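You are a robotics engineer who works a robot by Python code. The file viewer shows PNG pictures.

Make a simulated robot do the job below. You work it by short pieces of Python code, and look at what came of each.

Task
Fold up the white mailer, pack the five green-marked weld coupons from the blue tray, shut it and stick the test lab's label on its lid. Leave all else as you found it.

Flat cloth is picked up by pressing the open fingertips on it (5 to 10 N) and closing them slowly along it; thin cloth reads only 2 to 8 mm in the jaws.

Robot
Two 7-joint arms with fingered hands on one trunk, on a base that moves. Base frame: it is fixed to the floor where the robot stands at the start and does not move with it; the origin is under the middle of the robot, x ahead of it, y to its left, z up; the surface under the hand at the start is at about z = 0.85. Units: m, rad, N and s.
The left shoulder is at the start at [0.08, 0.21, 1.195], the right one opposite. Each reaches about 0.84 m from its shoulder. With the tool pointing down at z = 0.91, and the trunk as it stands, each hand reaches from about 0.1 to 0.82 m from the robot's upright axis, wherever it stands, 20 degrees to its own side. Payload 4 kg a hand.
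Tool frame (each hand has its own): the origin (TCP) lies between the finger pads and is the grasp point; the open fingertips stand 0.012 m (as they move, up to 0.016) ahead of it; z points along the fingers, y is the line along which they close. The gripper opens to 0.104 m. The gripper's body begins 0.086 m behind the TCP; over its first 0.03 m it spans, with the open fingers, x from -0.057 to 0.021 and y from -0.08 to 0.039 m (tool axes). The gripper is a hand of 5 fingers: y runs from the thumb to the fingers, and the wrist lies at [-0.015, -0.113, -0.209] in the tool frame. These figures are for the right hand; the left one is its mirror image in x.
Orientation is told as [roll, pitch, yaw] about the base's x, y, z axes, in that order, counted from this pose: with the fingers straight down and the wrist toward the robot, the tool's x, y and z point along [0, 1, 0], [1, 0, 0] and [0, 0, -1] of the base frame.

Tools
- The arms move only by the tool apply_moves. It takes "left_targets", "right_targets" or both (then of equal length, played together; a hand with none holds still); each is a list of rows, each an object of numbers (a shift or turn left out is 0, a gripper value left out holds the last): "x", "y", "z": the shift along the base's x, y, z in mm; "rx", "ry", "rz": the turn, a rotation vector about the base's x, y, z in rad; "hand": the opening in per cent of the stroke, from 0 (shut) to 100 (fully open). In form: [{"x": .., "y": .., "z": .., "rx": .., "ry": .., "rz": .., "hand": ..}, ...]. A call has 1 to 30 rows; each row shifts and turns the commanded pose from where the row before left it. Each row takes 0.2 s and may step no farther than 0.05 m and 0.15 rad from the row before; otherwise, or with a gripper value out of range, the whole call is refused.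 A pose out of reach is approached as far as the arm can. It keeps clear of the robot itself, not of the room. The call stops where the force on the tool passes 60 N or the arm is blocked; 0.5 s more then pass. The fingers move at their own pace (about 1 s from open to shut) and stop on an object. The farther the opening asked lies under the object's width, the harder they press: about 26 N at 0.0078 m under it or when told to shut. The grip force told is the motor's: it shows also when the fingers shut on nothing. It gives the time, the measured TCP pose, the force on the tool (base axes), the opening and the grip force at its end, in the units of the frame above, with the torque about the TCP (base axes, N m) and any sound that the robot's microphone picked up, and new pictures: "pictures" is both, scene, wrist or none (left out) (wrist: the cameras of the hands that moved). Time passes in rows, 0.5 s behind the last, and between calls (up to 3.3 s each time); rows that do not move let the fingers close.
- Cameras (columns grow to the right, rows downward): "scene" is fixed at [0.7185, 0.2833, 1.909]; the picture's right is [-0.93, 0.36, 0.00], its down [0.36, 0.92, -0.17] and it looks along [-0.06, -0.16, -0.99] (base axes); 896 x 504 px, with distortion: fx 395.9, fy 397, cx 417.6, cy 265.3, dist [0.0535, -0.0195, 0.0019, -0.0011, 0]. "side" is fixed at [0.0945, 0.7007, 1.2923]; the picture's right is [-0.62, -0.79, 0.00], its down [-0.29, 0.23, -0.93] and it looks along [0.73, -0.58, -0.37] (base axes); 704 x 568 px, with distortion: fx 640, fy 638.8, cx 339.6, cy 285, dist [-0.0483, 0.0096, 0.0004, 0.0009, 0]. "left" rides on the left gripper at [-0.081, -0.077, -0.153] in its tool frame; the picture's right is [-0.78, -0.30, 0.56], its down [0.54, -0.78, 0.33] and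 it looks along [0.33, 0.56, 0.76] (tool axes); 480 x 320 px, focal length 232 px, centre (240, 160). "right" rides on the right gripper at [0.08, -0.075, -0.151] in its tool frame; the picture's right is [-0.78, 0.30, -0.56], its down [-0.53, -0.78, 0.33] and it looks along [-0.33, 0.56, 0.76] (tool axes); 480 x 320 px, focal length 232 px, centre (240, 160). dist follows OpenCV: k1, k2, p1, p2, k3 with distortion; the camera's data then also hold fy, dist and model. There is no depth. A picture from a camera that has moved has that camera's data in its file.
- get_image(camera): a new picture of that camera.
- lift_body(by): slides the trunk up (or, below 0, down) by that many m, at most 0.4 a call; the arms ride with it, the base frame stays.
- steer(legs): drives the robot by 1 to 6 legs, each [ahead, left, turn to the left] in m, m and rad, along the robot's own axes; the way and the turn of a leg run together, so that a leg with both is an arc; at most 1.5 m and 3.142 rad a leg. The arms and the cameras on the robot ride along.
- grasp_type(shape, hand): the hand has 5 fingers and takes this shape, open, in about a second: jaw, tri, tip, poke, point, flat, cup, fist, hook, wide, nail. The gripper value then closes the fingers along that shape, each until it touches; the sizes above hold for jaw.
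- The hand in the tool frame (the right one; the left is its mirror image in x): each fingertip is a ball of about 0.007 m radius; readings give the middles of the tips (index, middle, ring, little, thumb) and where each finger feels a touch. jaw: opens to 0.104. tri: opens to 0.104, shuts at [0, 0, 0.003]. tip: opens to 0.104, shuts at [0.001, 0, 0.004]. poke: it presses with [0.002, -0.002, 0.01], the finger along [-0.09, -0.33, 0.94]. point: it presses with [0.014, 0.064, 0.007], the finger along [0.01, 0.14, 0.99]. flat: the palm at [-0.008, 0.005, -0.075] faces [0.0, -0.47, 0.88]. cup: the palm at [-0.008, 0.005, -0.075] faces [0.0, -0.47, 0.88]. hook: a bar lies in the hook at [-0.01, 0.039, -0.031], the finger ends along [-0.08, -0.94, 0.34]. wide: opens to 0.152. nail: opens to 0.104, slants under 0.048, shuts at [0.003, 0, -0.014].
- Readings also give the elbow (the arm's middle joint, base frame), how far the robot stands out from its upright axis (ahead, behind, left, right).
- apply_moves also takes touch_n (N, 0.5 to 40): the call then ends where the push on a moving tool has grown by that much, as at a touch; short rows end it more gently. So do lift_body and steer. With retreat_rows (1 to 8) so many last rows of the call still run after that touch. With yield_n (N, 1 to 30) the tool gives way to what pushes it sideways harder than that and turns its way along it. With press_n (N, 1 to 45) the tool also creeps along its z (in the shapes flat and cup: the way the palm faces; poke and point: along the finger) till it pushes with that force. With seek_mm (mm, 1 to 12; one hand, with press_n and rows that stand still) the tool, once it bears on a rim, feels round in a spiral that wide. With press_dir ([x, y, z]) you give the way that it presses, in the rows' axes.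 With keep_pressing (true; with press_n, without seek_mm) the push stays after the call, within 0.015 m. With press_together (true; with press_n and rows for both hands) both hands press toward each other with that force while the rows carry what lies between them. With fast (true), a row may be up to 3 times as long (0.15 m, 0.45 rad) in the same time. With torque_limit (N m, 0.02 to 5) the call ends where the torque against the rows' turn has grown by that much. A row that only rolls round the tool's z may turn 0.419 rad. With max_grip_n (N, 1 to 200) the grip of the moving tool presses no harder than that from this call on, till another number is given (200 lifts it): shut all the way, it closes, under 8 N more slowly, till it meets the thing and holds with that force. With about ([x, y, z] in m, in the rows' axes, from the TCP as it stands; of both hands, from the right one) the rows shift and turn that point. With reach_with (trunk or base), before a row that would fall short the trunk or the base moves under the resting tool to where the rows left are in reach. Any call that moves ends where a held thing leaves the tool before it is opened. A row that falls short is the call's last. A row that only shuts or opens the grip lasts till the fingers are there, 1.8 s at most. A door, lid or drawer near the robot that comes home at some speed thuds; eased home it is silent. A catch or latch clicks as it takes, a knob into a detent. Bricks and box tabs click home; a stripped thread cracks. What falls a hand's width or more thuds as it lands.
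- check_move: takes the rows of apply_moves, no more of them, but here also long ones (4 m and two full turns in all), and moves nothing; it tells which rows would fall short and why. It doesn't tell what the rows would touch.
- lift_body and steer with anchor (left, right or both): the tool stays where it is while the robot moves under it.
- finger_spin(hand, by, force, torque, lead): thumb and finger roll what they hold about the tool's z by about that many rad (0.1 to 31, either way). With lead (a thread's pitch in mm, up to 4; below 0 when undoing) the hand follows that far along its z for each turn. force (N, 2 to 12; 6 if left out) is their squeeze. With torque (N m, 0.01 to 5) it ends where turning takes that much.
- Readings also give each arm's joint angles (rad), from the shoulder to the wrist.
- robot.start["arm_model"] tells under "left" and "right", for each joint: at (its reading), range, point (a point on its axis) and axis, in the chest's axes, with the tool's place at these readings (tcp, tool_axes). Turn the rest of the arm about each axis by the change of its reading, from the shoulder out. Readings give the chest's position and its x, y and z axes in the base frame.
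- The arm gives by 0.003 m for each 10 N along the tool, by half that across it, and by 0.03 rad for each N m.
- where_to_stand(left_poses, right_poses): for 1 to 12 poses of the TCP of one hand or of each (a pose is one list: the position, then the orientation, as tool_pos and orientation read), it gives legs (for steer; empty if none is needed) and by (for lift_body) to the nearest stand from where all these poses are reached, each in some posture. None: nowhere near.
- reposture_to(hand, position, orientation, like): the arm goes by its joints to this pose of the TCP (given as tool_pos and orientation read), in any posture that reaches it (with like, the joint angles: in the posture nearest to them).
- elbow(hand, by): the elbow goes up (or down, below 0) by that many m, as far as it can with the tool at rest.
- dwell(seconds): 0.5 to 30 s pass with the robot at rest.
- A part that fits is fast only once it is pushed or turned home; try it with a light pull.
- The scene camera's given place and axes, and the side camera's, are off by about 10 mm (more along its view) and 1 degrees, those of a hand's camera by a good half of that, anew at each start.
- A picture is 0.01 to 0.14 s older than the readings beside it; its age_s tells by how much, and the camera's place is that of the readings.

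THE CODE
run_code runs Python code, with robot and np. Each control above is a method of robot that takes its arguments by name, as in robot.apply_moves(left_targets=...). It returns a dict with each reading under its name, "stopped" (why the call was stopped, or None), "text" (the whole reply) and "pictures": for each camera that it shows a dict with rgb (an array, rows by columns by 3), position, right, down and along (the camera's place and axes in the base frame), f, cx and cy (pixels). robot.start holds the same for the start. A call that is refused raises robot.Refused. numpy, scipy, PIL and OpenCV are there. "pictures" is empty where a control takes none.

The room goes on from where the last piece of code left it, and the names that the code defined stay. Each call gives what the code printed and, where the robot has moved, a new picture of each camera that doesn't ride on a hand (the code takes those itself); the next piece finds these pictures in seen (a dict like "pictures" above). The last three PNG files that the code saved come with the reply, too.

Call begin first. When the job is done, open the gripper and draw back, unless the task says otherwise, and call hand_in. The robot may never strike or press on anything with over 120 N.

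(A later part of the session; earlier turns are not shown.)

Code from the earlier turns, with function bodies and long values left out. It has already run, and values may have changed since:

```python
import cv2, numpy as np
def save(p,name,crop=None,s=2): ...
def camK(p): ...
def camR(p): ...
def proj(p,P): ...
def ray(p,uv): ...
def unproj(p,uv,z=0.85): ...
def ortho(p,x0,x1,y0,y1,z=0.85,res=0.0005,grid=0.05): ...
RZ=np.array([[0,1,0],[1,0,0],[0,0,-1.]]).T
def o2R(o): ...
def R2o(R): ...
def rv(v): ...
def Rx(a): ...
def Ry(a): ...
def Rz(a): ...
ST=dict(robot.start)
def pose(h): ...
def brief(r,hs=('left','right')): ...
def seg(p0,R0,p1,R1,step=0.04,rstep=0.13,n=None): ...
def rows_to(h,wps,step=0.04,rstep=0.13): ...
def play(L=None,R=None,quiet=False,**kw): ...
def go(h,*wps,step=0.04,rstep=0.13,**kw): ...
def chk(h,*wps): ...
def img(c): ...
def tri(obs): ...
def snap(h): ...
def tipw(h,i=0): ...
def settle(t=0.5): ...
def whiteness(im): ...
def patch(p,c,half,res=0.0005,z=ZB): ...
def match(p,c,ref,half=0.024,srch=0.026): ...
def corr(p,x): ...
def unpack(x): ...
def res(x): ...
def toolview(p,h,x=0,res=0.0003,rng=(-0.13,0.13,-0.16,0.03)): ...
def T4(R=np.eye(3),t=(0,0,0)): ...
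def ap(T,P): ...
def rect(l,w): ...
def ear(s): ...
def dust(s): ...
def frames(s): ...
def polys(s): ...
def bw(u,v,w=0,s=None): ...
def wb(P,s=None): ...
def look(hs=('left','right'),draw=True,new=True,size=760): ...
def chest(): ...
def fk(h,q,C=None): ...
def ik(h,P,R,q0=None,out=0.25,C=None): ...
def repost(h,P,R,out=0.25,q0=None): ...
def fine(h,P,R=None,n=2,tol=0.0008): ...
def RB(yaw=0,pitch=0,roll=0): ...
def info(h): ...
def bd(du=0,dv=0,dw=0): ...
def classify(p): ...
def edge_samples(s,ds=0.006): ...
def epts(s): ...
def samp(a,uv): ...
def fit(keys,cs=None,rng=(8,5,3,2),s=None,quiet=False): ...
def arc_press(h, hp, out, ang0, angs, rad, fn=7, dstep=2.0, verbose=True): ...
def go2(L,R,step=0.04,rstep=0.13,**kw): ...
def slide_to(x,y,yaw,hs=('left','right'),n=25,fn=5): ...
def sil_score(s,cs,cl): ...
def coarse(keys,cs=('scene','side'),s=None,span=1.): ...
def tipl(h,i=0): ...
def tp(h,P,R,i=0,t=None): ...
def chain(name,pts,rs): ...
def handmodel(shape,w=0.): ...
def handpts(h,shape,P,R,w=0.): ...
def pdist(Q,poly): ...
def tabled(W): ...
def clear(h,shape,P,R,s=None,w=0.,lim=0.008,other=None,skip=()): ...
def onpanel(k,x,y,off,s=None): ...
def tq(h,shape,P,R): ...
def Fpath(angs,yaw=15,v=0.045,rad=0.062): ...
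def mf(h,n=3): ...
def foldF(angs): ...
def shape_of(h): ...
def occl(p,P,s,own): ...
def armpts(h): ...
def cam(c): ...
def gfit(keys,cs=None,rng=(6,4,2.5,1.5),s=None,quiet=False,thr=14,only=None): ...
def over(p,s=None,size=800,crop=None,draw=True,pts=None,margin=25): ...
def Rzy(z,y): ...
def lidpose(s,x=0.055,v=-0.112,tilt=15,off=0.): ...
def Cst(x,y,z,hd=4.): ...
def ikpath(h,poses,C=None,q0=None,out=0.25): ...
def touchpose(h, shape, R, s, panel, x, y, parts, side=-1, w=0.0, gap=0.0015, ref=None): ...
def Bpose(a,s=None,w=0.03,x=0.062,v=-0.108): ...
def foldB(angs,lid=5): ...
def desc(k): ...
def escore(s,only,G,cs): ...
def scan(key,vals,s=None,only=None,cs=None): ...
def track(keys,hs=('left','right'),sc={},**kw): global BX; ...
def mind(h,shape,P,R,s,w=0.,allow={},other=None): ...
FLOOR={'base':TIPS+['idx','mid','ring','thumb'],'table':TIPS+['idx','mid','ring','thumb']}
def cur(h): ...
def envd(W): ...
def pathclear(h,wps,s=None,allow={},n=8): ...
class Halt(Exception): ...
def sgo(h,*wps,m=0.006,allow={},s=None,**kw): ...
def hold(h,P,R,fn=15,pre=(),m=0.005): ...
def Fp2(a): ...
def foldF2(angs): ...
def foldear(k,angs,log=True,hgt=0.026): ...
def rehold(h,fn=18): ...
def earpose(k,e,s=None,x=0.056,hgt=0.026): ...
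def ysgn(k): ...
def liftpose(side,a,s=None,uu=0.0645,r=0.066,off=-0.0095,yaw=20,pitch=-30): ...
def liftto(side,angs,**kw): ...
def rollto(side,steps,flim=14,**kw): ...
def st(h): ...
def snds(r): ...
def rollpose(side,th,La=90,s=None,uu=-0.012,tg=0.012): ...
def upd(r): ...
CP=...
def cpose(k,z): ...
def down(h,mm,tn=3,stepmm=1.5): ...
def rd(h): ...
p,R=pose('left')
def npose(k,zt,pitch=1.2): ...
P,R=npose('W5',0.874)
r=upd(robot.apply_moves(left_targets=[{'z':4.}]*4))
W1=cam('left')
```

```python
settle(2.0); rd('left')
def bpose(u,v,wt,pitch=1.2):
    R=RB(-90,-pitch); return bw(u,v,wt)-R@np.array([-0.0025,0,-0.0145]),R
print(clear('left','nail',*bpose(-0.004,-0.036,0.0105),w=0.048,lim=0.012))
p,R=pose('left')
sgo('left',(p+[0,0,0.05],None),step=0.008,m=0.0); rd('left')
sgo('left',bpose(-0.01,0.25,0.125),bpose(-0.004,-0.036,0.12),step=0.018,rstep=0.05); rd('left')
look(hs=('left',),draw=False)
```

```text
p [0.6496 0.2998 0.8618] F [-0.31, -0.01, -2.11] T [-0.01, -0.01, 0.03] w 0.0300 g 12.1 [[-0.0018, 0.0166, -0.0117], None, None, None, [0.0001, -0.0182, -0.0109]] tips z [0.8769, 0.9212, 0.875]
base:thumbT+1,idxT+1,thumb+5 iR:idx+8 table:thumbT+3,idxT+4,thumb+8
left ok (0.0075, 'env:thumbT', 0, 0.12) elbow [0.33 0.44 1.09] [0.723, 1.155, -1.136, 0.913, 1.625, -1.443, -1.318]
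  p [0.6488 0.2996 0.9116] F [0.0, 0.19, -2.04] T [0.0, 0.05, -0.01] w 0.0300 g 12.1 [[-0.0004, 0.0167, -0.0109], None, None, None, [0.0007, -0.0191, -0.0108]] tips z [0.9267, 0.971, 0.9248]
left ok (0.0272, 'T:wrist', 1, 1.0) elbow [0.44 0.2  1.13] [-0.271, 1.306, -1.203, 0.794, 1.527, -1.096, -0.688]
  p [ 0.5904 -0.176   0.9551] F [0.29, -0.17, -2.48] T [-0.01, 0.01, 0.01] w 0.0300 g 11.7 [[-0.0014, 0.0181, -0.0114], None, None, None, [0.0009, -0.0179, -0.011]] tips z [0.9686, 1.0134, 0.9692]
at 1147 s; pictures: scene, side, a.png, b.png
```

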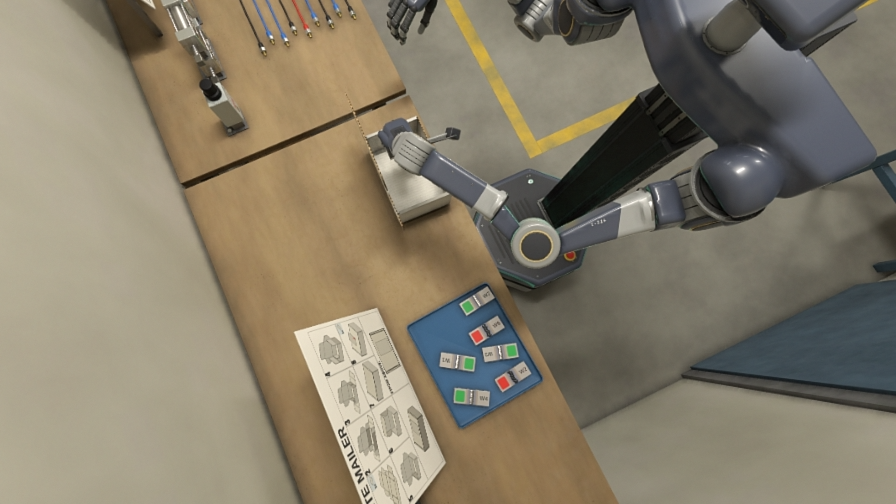

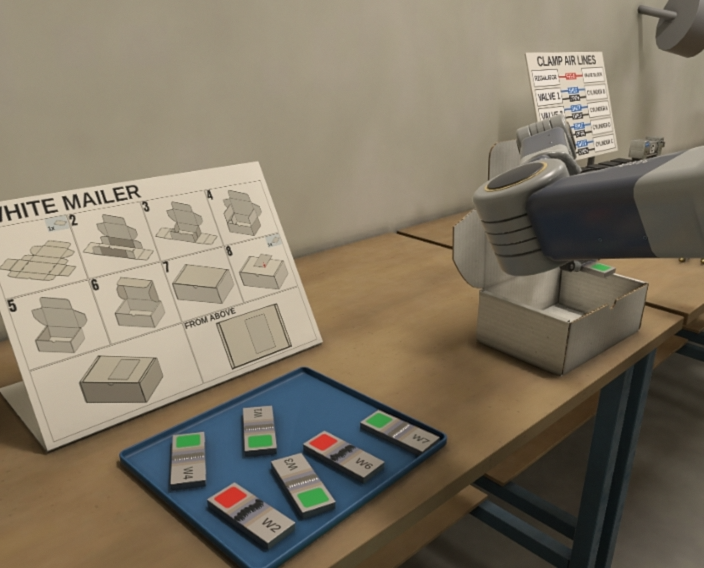

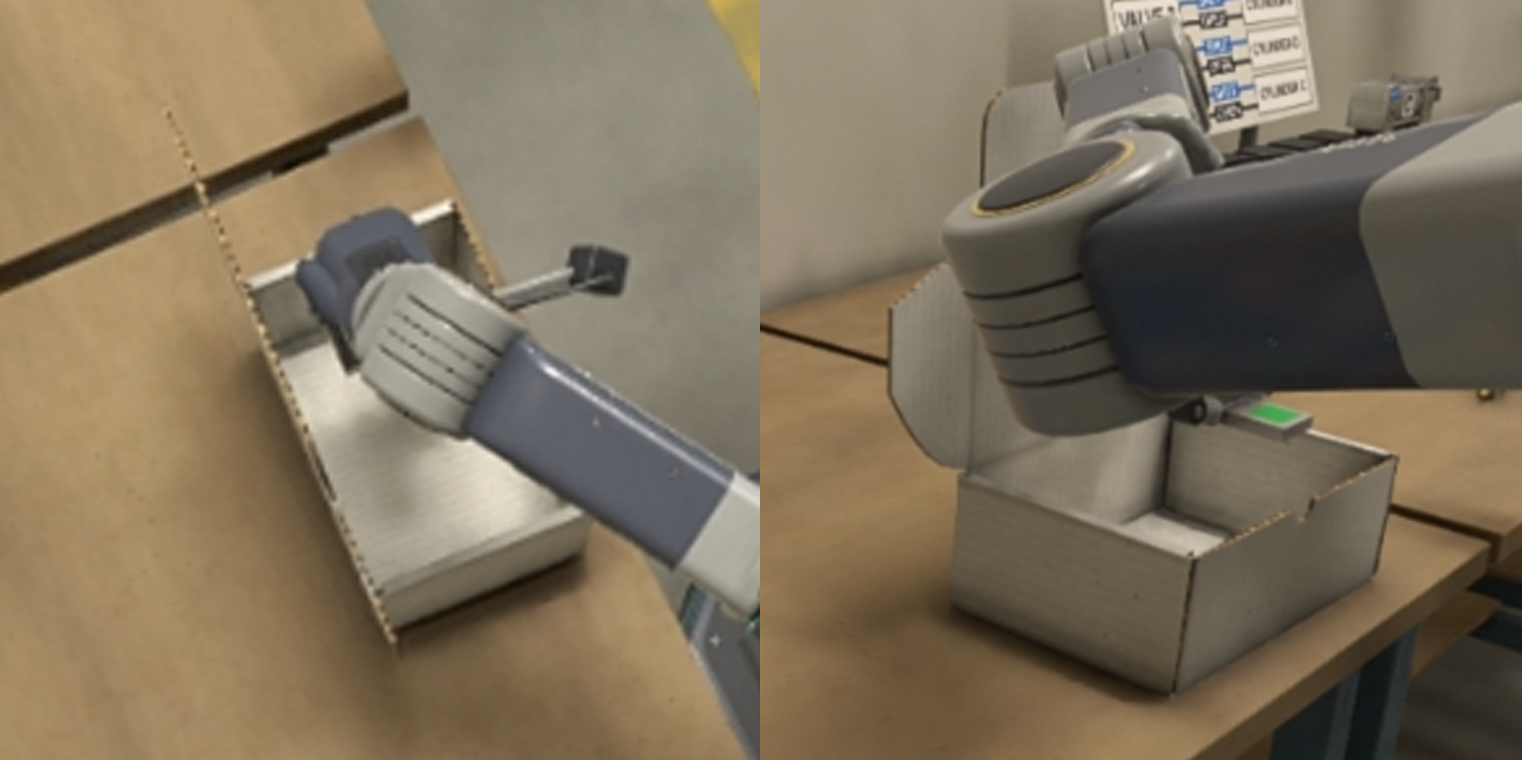

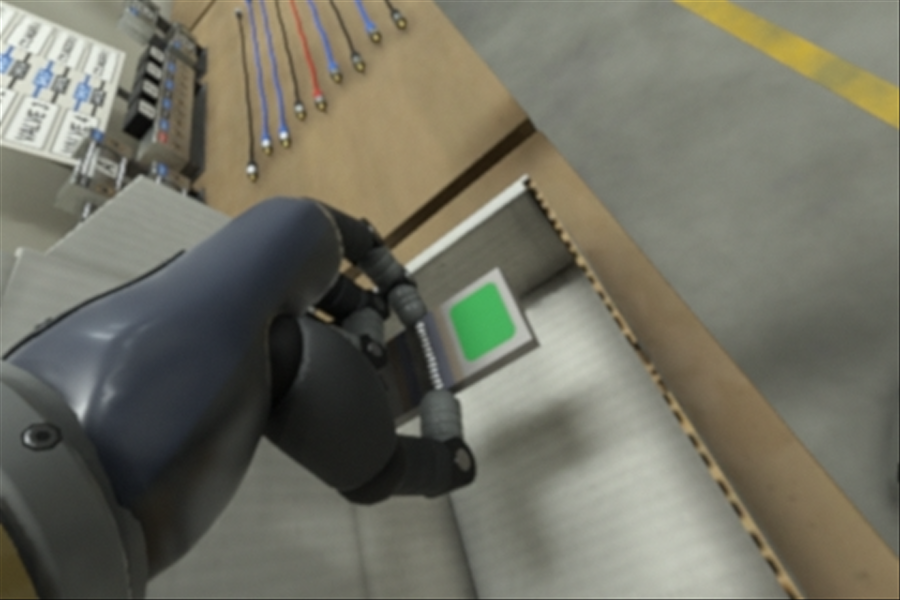

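```python
def place(u,v,level):
    wt=0.0095+0.0098*level
    sgo('left',bpose(u,v,wt+0.012),step=0.012,allow=FLOOR,m=0.004); fine('left',*bpose(u,v,wt+0.012),n=1); rd('left')
    r=down('left',20,tn=3.5,stepmm=1.0); print('touch',r['stopped'] is not None); r2=rd('left')
    if r2['left_mean force'][2]<-0.9:
        upd(robot.apply_moves(left_targets=[{'z':-0.7}])); rd('left')
    upd(robot.apply_moves(left_targets=[{'hand':0.047/0.104*100}]+[{'z':0.}]*2)); rd('left')
    p,R=pose('left'); go('left',(p+[0,0,0.02],None),step=0.007,quiet=True); rd('left')
    sgo('left',bpose(u-0.004,v,0.125),allow=FLOOR,m=0.004)
place(-0.004,-0.036,0)
look(hs=('left',),draw=False)
```

```text
left ok (0.0158, 'iR:idx', 0, 1.0) elbow [0.42 0.18 1.09] [-0.332, 1.159, -1.206, 0.644, 1.529, -0.956, -0.855]
  p [ 0.5915 -0.1753  0.8576] F [-0.43, 0.0, -1.84] T [0.01, -0.03, 0.05] w 0.0300 g 11.7 [[-0.002, 0.0177, -0.0109], None, None, None, [0.0004, -0.0181, -0.0101]] tips z [0.8713, 0.9159, 0.8716]
touch True
  p [ 0.5906 -0.1739  0.8479] F [-0.25, 0.25, -1.78] T [-0.02, 0.0, 0.0] w 0.0294 g 12.4 [[-0.0015, 0.0184, -0.0113], None, None, None, [0.0013, -0.0175, -0.0103]] tips z [0.8618, 0.9062, 0.8617]
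  p [ 0.5909 -0.1744  0.8478] F [-0.35, 0.34, -0.45] T [-0.03, -0.04, -0.02] w 0.0294 g 12.0 [[-0.0011, 0.0181, -0.011], None, None, None, [0.001, -0.0175, -0.0112]] tips z [0.8617, 0.9061, 0.8616]
  p [ 0.5929 -0.1754  0.8489] F [1.98, -0.94, 4.5] T [0.11, -0.03, -0.04] w 0.0484 g 0.0 [None, None, None, None, [0.0029, -0.0276, -0.0048]] tips z [0.863, 0.895, 0.8624]
  p [ 0.5909 -0.1744  0.8675] F [-0.02, -0.09, 0.05] T [-0.03, -0.01, -0.03] w 0.0470 g 0.1 None tips z [0.8816, 0.9136, 0.882]
left ok (0.0097, 'iR:idx', 0, 0.12) elbow [0.44 0.2  1.13] [-0.272, 1.3, -1.18, 0.798, 1.508, -1.103, -0.689]
at 1162 s; pictures: scene, side, a.png, b.png
```

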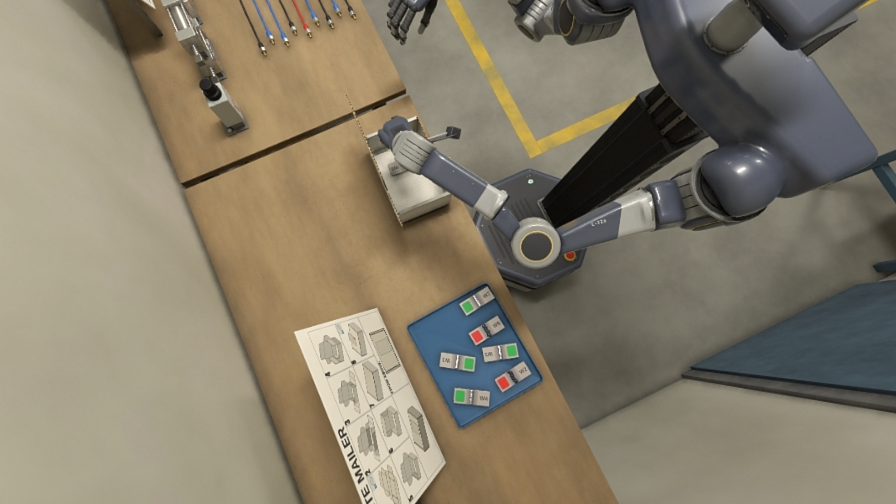

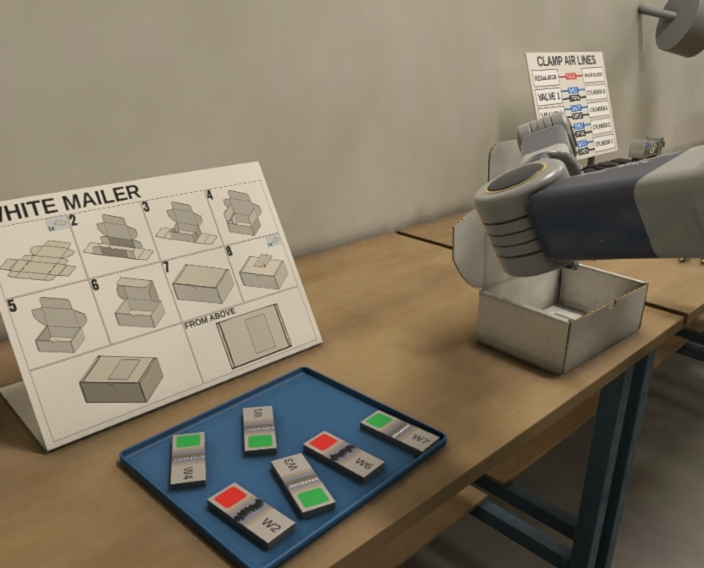

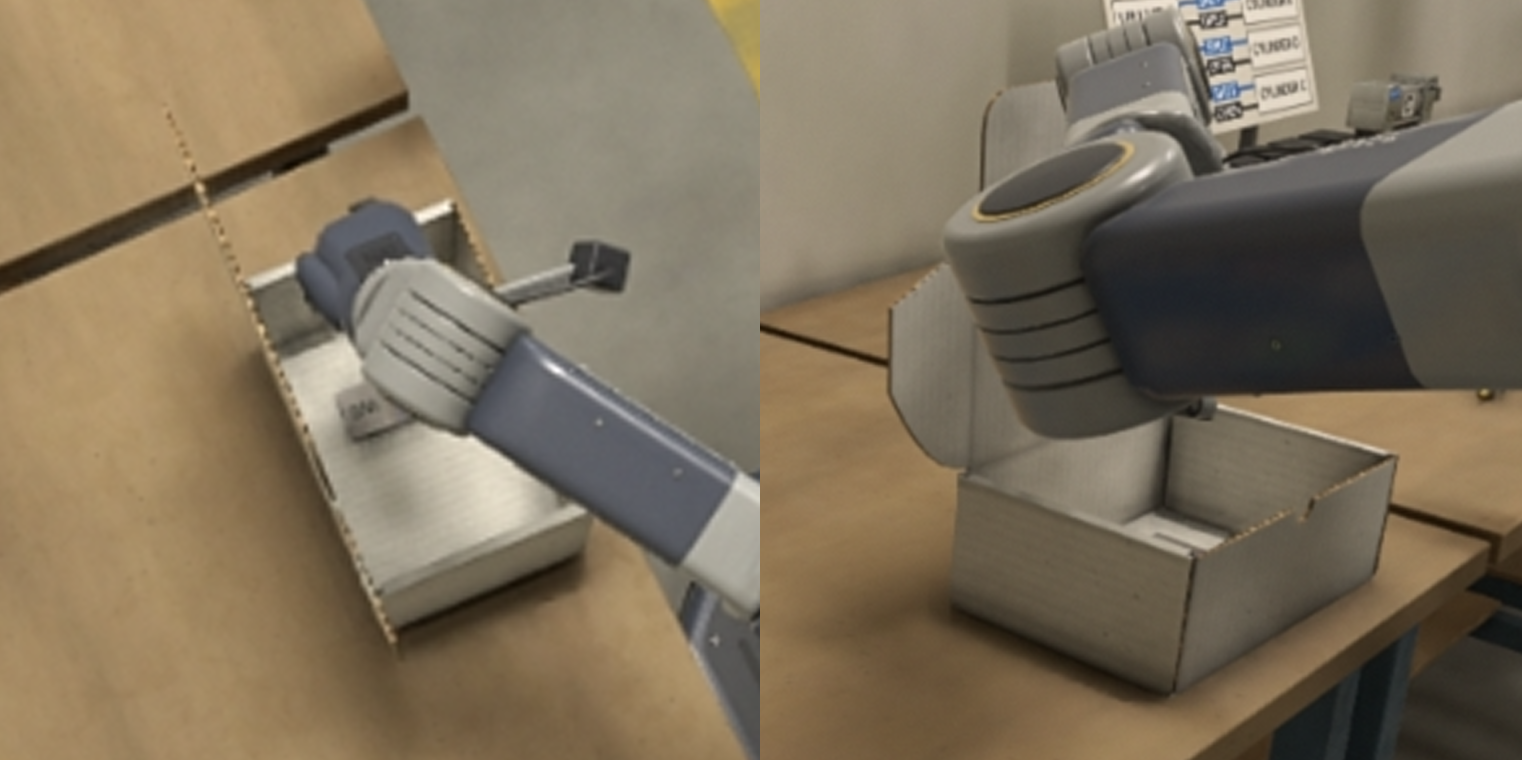

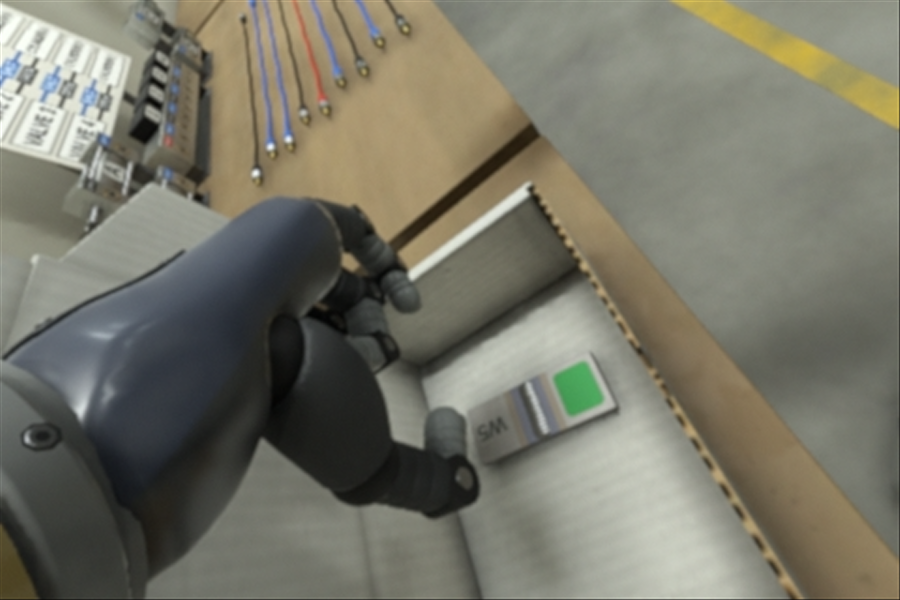

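```python
def pl(P,R): return list(map(float,P))+list(map(float,R2o(R)))
def npose(k,zt,pitch=1.2,flip=False):
    x,y,hd=CP[k]; R=Rz(hd-90+(180 if flip else 0))@Ry(-pitch)@RZ
    return np.array([x,y,zt])-R@np.array([-0.0007,0,-0.0145]),R
B1=[pl(*bpose(-0.004,-0.036,0.02)),pl(*bpose(-0.004,-0.036,0.125))]
for k in ('W1','W4'):
    print(k,robot.where_to_stand(left_poses=[pl(*npose(k,0.86)),pl(*npose(k,0.93))]+B1)['text'].replace('\n',' '), '| alone',robot.where_to_stand(left_poses=[pl(*npose(k,0.86)),pl(*npose(k,0.93))])['text'].replace('\n',' '))
    print(' flip',chk('left',bpose(-0.01,0.25,0.125),npose(k,0.95,flip=True),npose(k,0.86,flip=True))[:250].split('\n')[0])
```

```text
W1 legs: [[0.225, 0.0, 0.0]] by: 0.0 | alone legs: [[0.15, 0.075, 0.0]] by: 0.0
 flip every row is in reach
W4 legs: [[0.225, 0.075, 0.0]] by: 0.0 | alone legs: [[0.225, 0.075, 0.0]] by: 0.0
 flip every row is in reach
at 1162 s; pictures: scene, side
```

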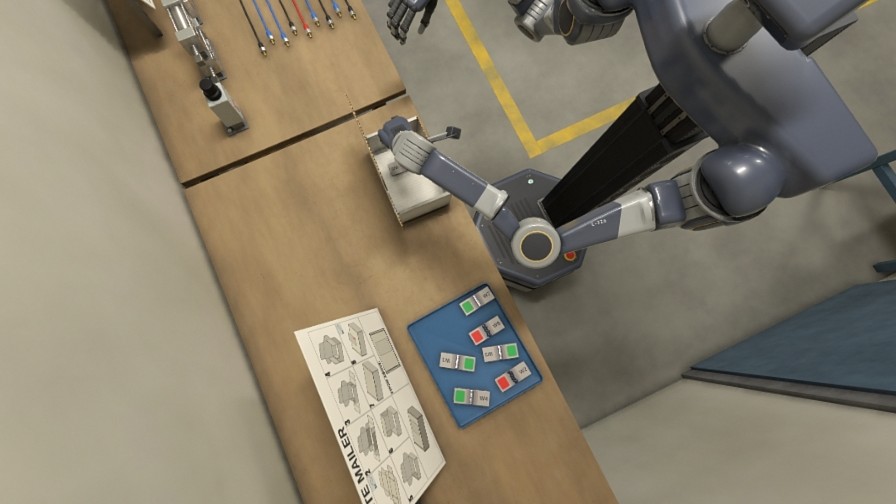

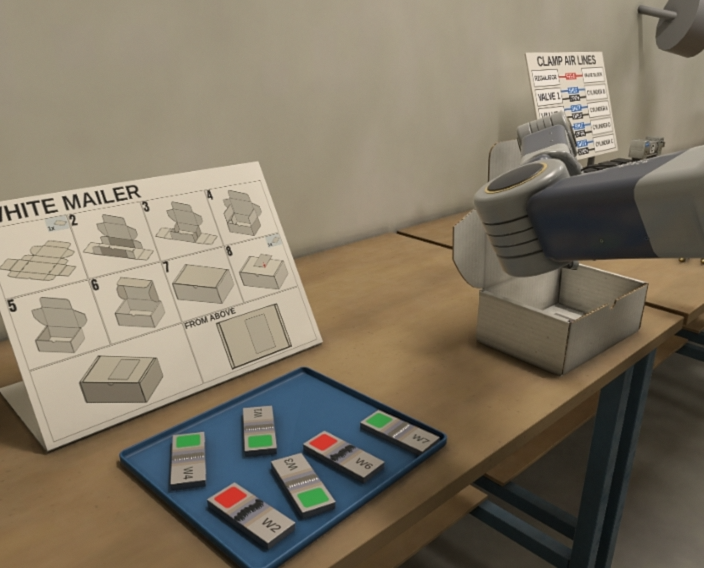

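```python
def hover(k,flip,zt=0.892):
    upd(robot.apply_moves(left_targets=[{'hand':0.046/0.104*100}])) if abs(ST['left_width']-0.046)>0.002 else None
    sgo('left',npose(k,0.96,flip=flip),npose(k,zt,flip=flip),m=0.004); fine('left',*npose(k,zt,flip=flip))
    W1=cam('left'); x,y,hd=CP[k]; o=ortho(W1,x-0.085,x+0.085,y-0.085,y+0.085,0.863,0.00025,0.025)
    c=np.array([[0.045,0.018],[0.045,-0.018],[-0.045,-0.018],[-0.045,0.018]])@Rz(hd)[:2,:2].T
    cv2.polylines(o,[np.int32(np.c_[340-c[:,1]/0.00025,340-c[:,0]/0.00025])],True,(255,255,0),1); save(o,'b.png',None,1)
def pick(k,flip):
    P,R=npose(k,0.874,flip=flip); go('left',(P,R),quiet=True); fine('left',P,R)
    r=down('left',20,stepmm=1.2); print('touch',r['stopped'] is not None); rd('left')
    if min(tipw('left',0)[2],tipw('left',4)[2])>0.8645: print('too high'); raise Halt()
    r=upd(robot.apply_moves(left_targets=[{'z':0.}]*3,press_n=3,press_dir=[0,0,-1])); rd('left')
    r=upd(robot.apply_moves(left_targets=[{'hand':0.}]+[{'z':0.}]*3,max_grip_n=12,press_n=3,press_dir=[0,0,-1])); print(r['stopped']); rd('left')
    r=upd(robot.apply_moves(left_targets=[{'z':4.}]*4)); print(r['stopped']); r2=rd('left')
    save(cam('left'),'c.png',(140,100,380,290),3)
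    return r2['left_mean force'][2]<-1.5 and ST['left_width']>0.027
sgo('left',bpose(-0.01,0.25,0.125),(np.array([0.62,0.3,0.97]),Rz(-10)@RZ))
hover('W1',True)
```

```text
left ok (0.0324, 'T:wrist', 0, 0.12) elbow [0.26 0.47 1.07] [1.004, 1.066, -1.237, 1.686, 0.909, -1.292, 0.269]
left ok (0.0169, 'env:thumbT', 1, 1.0) elbow [0.32 0.42 1.04] [0.689, 0.96, -1.248, 1.3, 0.23, -1.595, 1.438]
at 1172 s; pictures: scene, side, b.png
```

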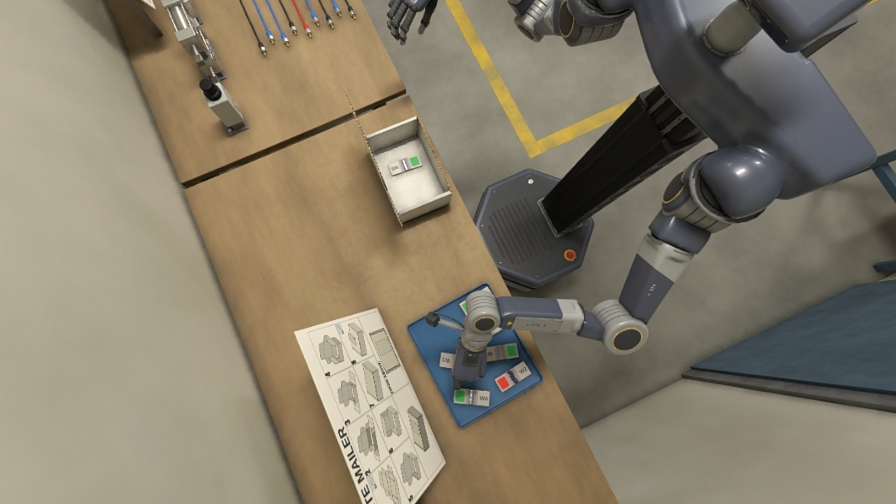

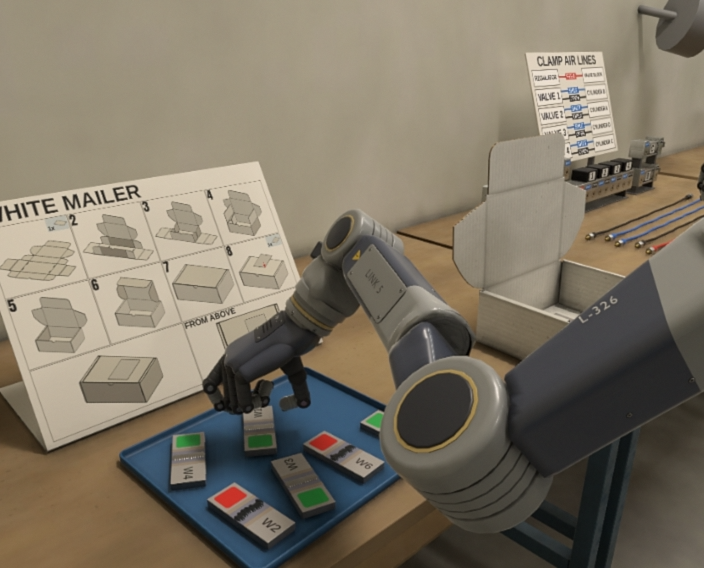

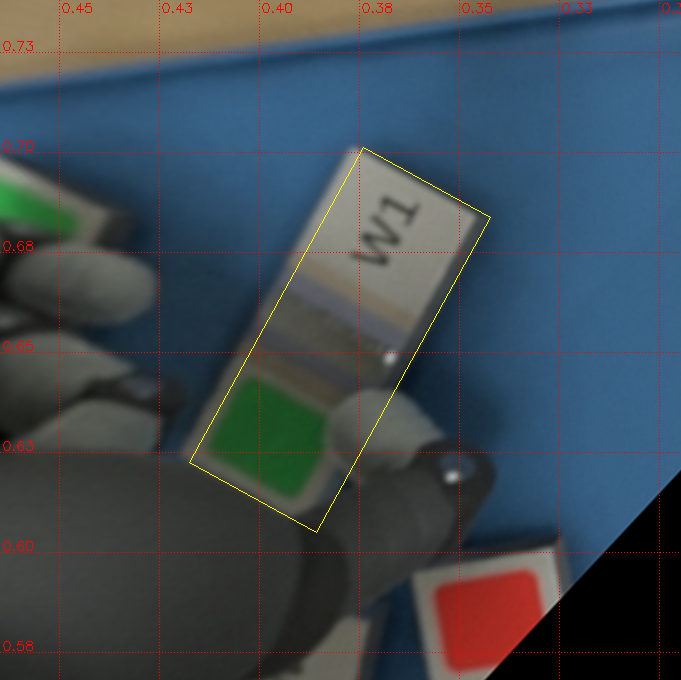

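```python
def carry(flip):
    p,R=pose('left')
    sgo('left',(p+[0,0,0.06],None),step=0.01,m=0.0)
    wps=[(np.array([0.60,0.27,0.96]),Rz(-15)@Ry(-1.2)@RZ)] if flip else []
    sgo('left',*wps,bpose(-0.01,0.25,0.125),step=0.018,rstep=0.06); r2=rd('left')
    if r2['left_mean force'][2]>-1.5: raise Halt()
ok=pick('W1',True); print(ok)
if ok:
    carry(True)
    sgo('left',bpose(-0.012,-0.036,0.12),step=0.018,rstep=0.05)
    place(-0.012,-0.036,1)
    look(hs=('left',),draw=False)
```

```text
touch True
  p [0.6519 0.3802 0.8487] F [-0.02, 0.27, 1.6] T [-0.05, 0.04, 0.0] w 0.0470 g 0.1 [None, None, None, None, [0.0021, -0.0256, -0.0066]] tips z [0.8625, 0.8949, 0.8635]
  p [0.652  0.3806 0.8486] F [0.75, 0.77, 3.38] T [-0.09, 0.06, -0.01] w 0.0480 g 0.0 [None, None, None, None, [0.0034, -0.0272, -0.0068]] tips z [0.8624, 0.8948, 0.8626]
None
  p [0.6515 0.38   0.8466] F [-0.07, 0.35, 1.72] T [-0.03, 0.0, -0.01] w 0.0341 g 12.1 [[-0.001, 0.0198, -0.0134], None, None, None, [0.0004, -0.0157, -0.01]] tips z [0.86, 0.9059, 0.8615]
None
  p [0.6528 0.3796 0.8615] F [-0.06, 0.25, -2.51] T [0.02, 0.02, -0.03] w 0.0321 g 11.3 [[-0.0009, 0.0196, -0.0118], None, None, None, [-0.0001, -0.0163, -0.0111]] tips z [0.8761, 0.9208, 0.8764]
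True
left ok (0.0083, 'env:idxT', 0, 0.12) elbow [0.32 0.43 1.06] [0.7, 1.031, -1.199, 1.367, 0.291, -1.686, 1.386]
left ok (0.0613, 'dL:palm', 1, 1.0) elbow [0.36 0.41 1.1 ] [0.562, 1.169, -1.253, 1.36, 1.628, -1.356, -0.915]
  p [0.5798 0.1079 0.9587] F [-0.01, 0.03, -2.16] T [0.01, -0.02, 0.05] w 0.0323 g 12.2 [[-0.0004, 0.0195, -0.012], None, None, None, [-0.0009, -0.0167, -0.0114]] tips z [0.9735, 1.0179, 0.974]
left ok (0.0306, 'sL:idxT', 0, 0.38) elbow [0.44 0.2  1.14] [-0.258, 1.306, -1.227, 0.84, 1.527, -1.082, -0.658]
left ok (0.0143, 'iR:idx', 0, 0.75) elbow [0.42 0.19 1.1 ] [-0.307, 1.171, -1.225, 0.695, 1.529, -0.97, -0.819]
  p [ 0.582  -0.1767  0.8659] F [0.02, 0.03, -1.83] T [0.0, 0.01, -0.03] w 0.0324 g 12.3 [[0.0001, 0.0194, -0.0114], None, None, None, [0.0002, -0.0165, -0.0113]] tips z [0.8805, 0.9251, 0.8807]
touch True
  p [ 0.5841 -0.1765  0.856 ] F [0.03, -0.07, -1.11] T [0.04, 0.02, 0.01] w 0.0330 g 12.5 [[-0.0001, 0.0193, -0.0116], None, None, None, [0.0011, -0.0151, -0.0103]] tips z [0.8707, 0.9152, 0.8708]
  p [ 0.584  -0.1765  0.8559] F [0.68, -0.5, -0.93] T [0.05, 0.01, 0.0] w 0.0330 g 11.6 [[-0.0003, 0.0193, -0.0119], None, None, None, [0.0011, -0.0151, -0.0099]] tips z [0.8706, 0.9151, 0.8707]
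  p [ 0.5832 -0.1771  0.8554] F [-0.15, -0.16, 0.06] T [-0.01, -0.02, 0.03] w 0.0473 g 0.1 None tips z [0.8701, 0.9027, 0.8684]
  p [ 0.582  -0.1751  0.8751] F [0.07, 0.1, 0.11] T [0.0, -0.01, 0.0] w 0.0473 g 0.0 None tips z [0.8898, 0.9224, 0.8881]
left ok (0.0094, 'iR:idx', 0, 0.12) elbow [0.44 0.2  1.13] [-0.258, 1.309, -1.204, 0.848, 1.517, -1.103, -0.646]
at 1215 s; pictures: scene, side, c.png, a.png, b.png
```

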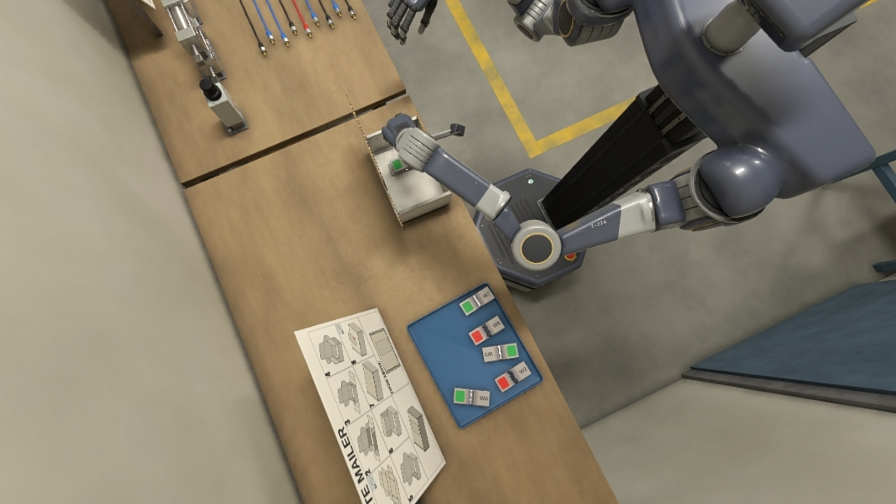

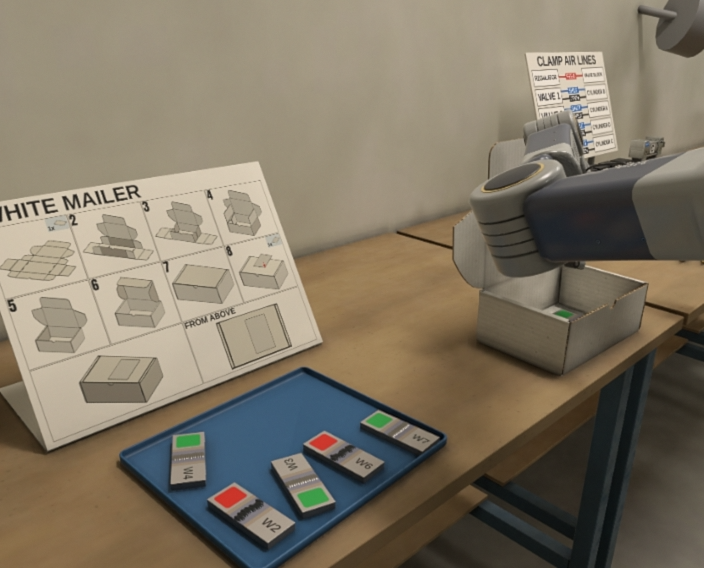

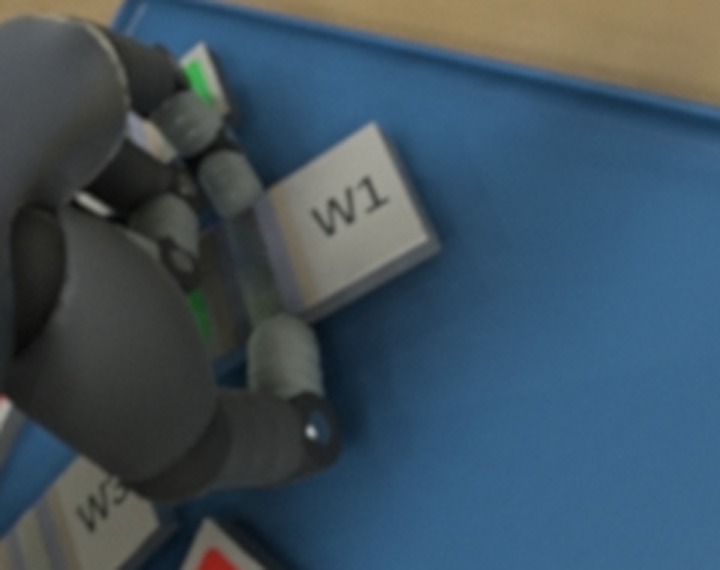

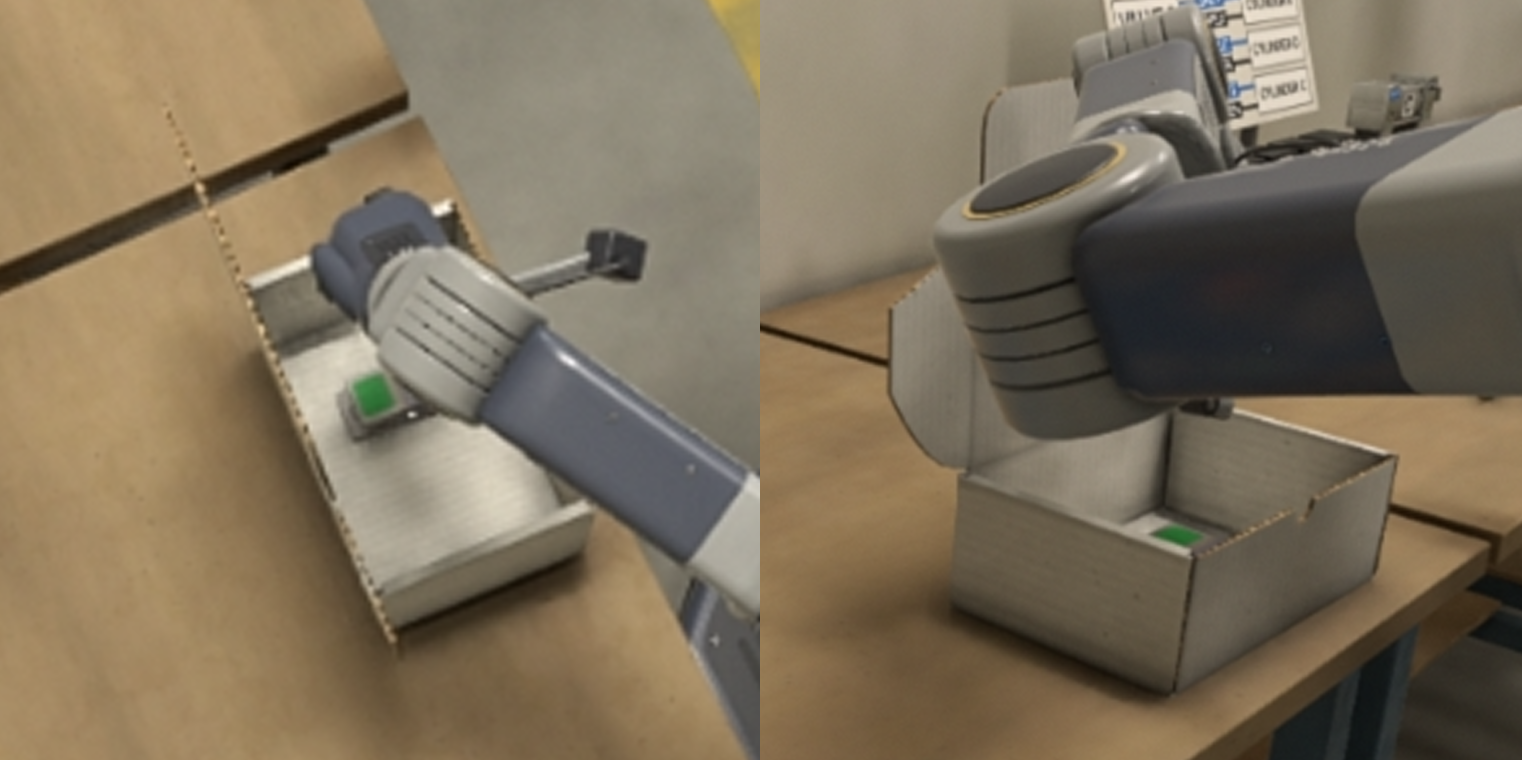

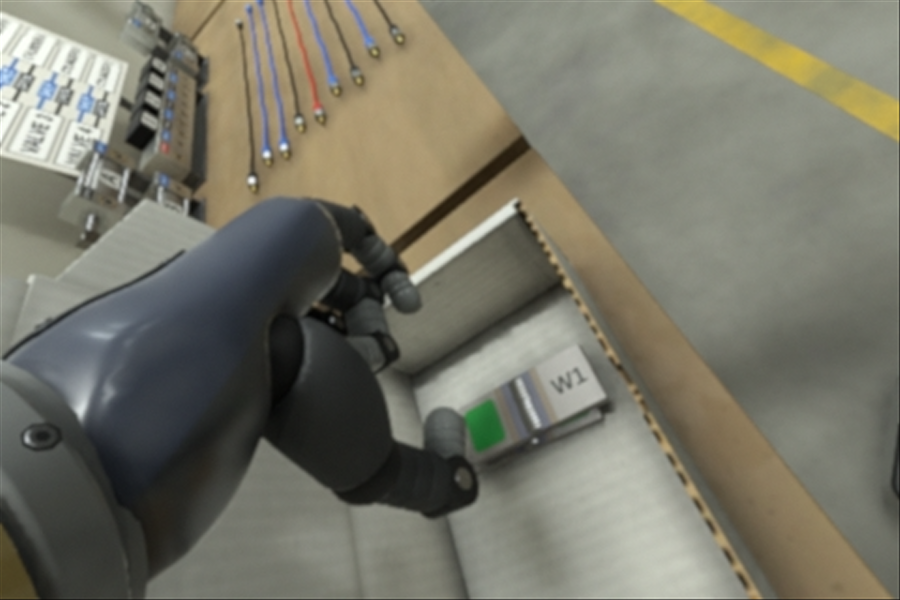

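```python
sgo('left',bpose(-0.01,0.25,0.125),(np.array([0.62,0.35,0.97]),Rz(-10)@RZ))
CP['W4']=(0.652,0.4715,-25.8)
hover('W4',True)
ok=pick('W4',True); print(ok)
```

```text
left ok (0.034, 'sL:idxT', 0, 0.62) elbow [0.24 0.49 1.07] [1.087, 1.089, -1.225, 1.609, 0.993, -1.251, 0.119]
left ok (0.0169, 'env:thumbT', 1, 1.0) elbow [0.29 0.45 1.05] [0.834, 1.009, -1.243, 1.19, 0.29, -1.445, 1.33]
touch True
  p [0.6518 0.4703 0.8498] F [0.17, 0.51, 2.34] T [-0.09, 0.06, -0.01] w 0.0481 g 0.1 [None, None, None, None, [0.0019, -0.0267, -0.0064]] tips z [0.8641, 0.8971, 0.8637]
  p [0.6517 0.47   0.8496] F [-0.79, 0.42, 3.23] T [-0.09, 0.06, 0.0] w 0.0476 g 0.0 [None, None, None, None, [0.0019, -0.0263, -0.006]] tips z [0.8639, 0.8969, 0.8627]
None
  p [0.6519 0.4703 0.8458] F [0.07, 0.08, 2.15] T [-0.05, 0.03, 0.0] w 0.0355 g 11.7 [[-0.0018, 0.02, -0.0136], None, None, None, [0.0005, -0.0186, -0.0106]] tips z [0.861, 0.8948, 0.8607]
None
  p [0.653  0.4725 0.8609] F [0.44, 0.21, -2.35] T [-0.03, 0.01, 0.01] w 0.0329 g 11.9 [[0.0002, 0.0192, -0.0119], None, None, None, [0.0005, -0.0165, -0.0107]] tips z [0.8756, 0.9204, 0.8757]
True
at 1237 s; pictures: scene, side, b.png, c.png
```

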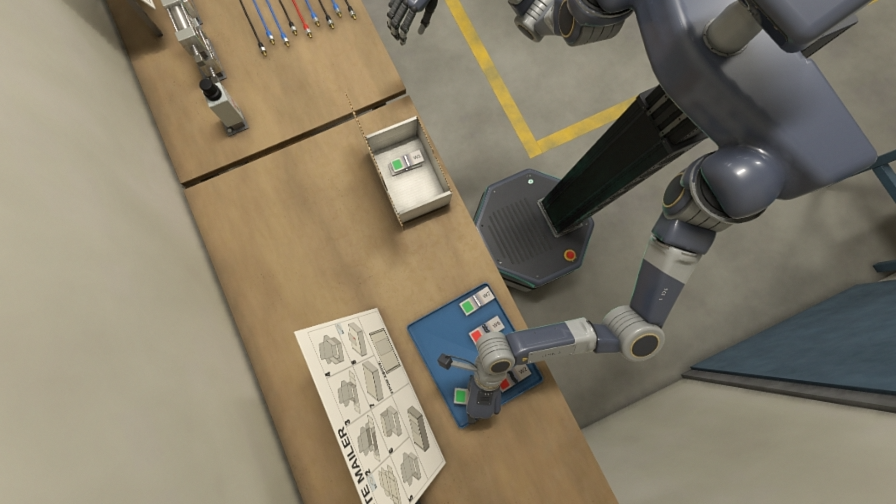

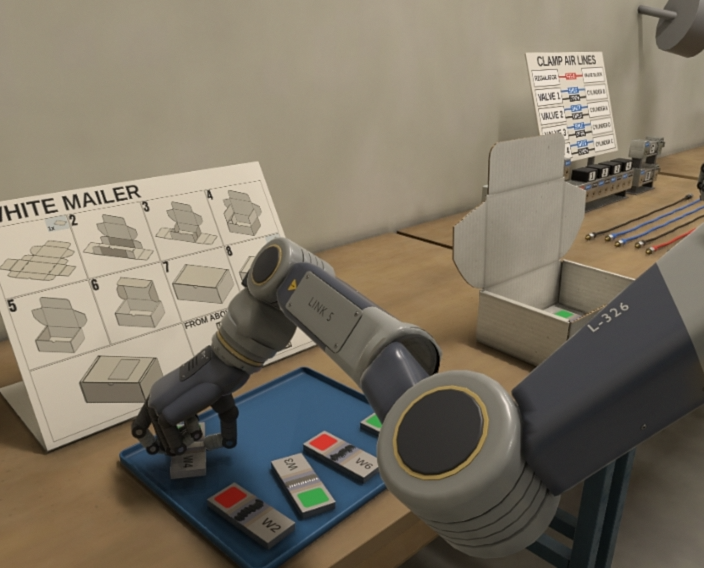

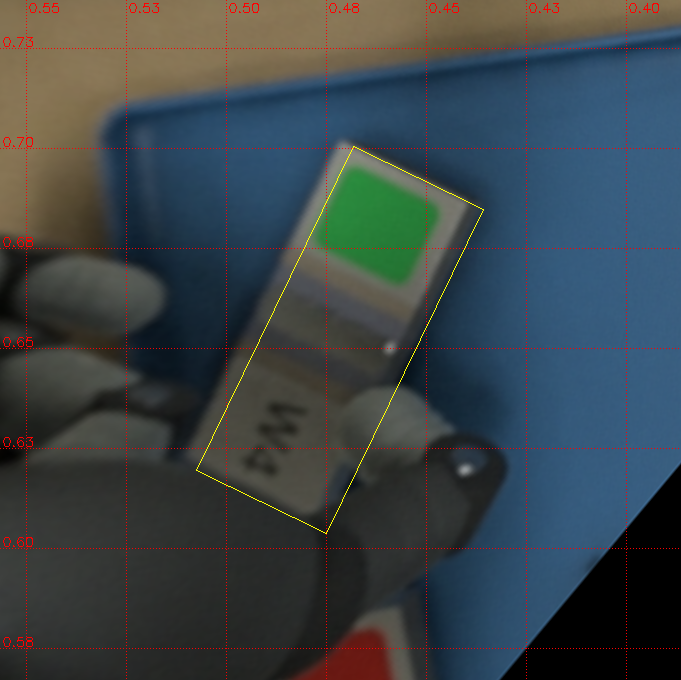

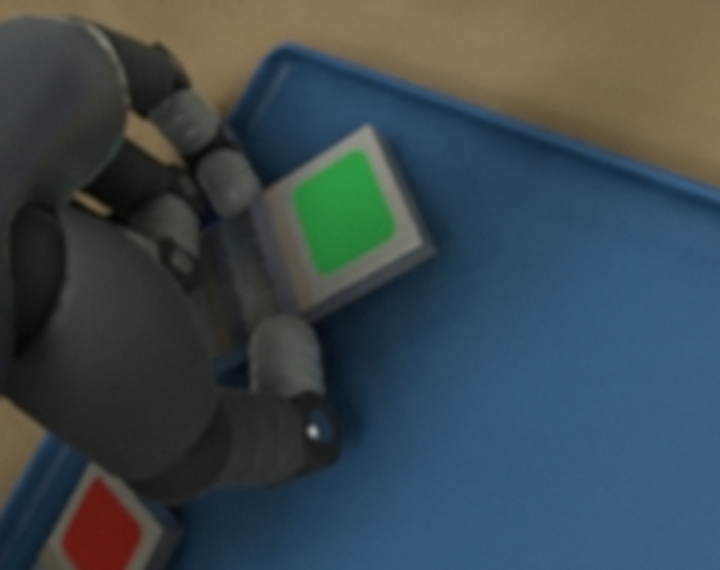

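```python
carry(True)
sgo('left',bpose(-0.006,-0.035,0.12),step=0.018,rstep=0.05)
place(-0.006,-0.035,2)
look(hs=('left',),draw=False)
```

```text
left ok (0.0078, 'env:idxT', 0, 0.12) elbow [0.3  0.45 1.07] [0.829, 1.07, -1.182, 1.253, 0.326, -1.557, 1.281]
left ok (0.0613, 'dL:palm', 1, 1.0) elbow [0.36 0.41 1.1 ] [0.571, 1.169, -1.251, 1.384, 1.621, -1.363, -0.901]
  p [0.5758 0.108  0.9603] F [0.37, 0.11, -2.32] T [0.01, 0.01, 0.01] w 0.0324 g 12.0 [[-0.0016, 0.0197, -0.0129], None, None, None, [0.0, -0.0162, -0.0096]] tips z [0.975, 1.0198, 0.9752]
left ok (0.0291, 'T:wrist', 0, 1.0) elbow [0.44 0.2  1.13] [-0.262, 1.311, -1.222, 0.803, 1.546, -1.08, -0.686]
left ok (0.0157, 'iR:idx', 0, 0.88) elbow [0.43 0.19 1.1 ] [-0.297, 1.182, -1.234, 0.707, 1.539, -0.97, -0.815]
  p [ 0.5888 -0.1748  0.8758] F [0.19, -0.15, -2.55] T [0.0, 0.03, 0.03] w 0.0322 g 12.1 [[-0.0006, 0.0203, -0.012], None, None, None, [-0.0011, -0.0158, -0.0106]] tips z [0.8894, 0.9353, 0.8905]
touch True
  p [ 0.5895 -0.1734  0.8651] F [0.0, 0.28, -1.39] T [0.03, -0.02, -0.02] w 0.0323 g 11.7 [[0.0001, 0.0201, -0.0129], None, None, None, [-0.0002, -0.0157, -0.0104]] tips z [0.8788, 0.9246, 0.8798]
  p [ 0.5918 -0.1743  0.8653] F [-0.18, 0.69, -0.52] T [0.03, -0.01, 0.03] w 0.0323 g 12.2 [[0.0003, 0.0198, -0.0116], None, None, None, [-0.0003, -0.0159, -0.0113]] tips z [0.879, 0.9248, 0.88]
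  p [ 0.5917 -0.1741  0.8647] F [-0.4, -0.46, 0.15] T [-0.02, -0.01, -0.01] w 0.0447 g 0.1 None tips z [0.8793, 0.9119, 0.8782]
  p [ 0.5904 -0.1728  0.8834] F [-0.05, -0.22, 0.44] T [-0.01, 0.03, 0.02] w 0.0447 g 0.0 None tips z [0.898, 0.9306, 0.8969]
left ok (0.013, 'iR:idx', 0, 0.12) elbow [0.44 0.2  1.14] [-0.258, 1.312, -1.218, 0.833, 1.529, -1.089, -0.654]
at 1267 s; pictures: scene, side, a.png, b.png
```

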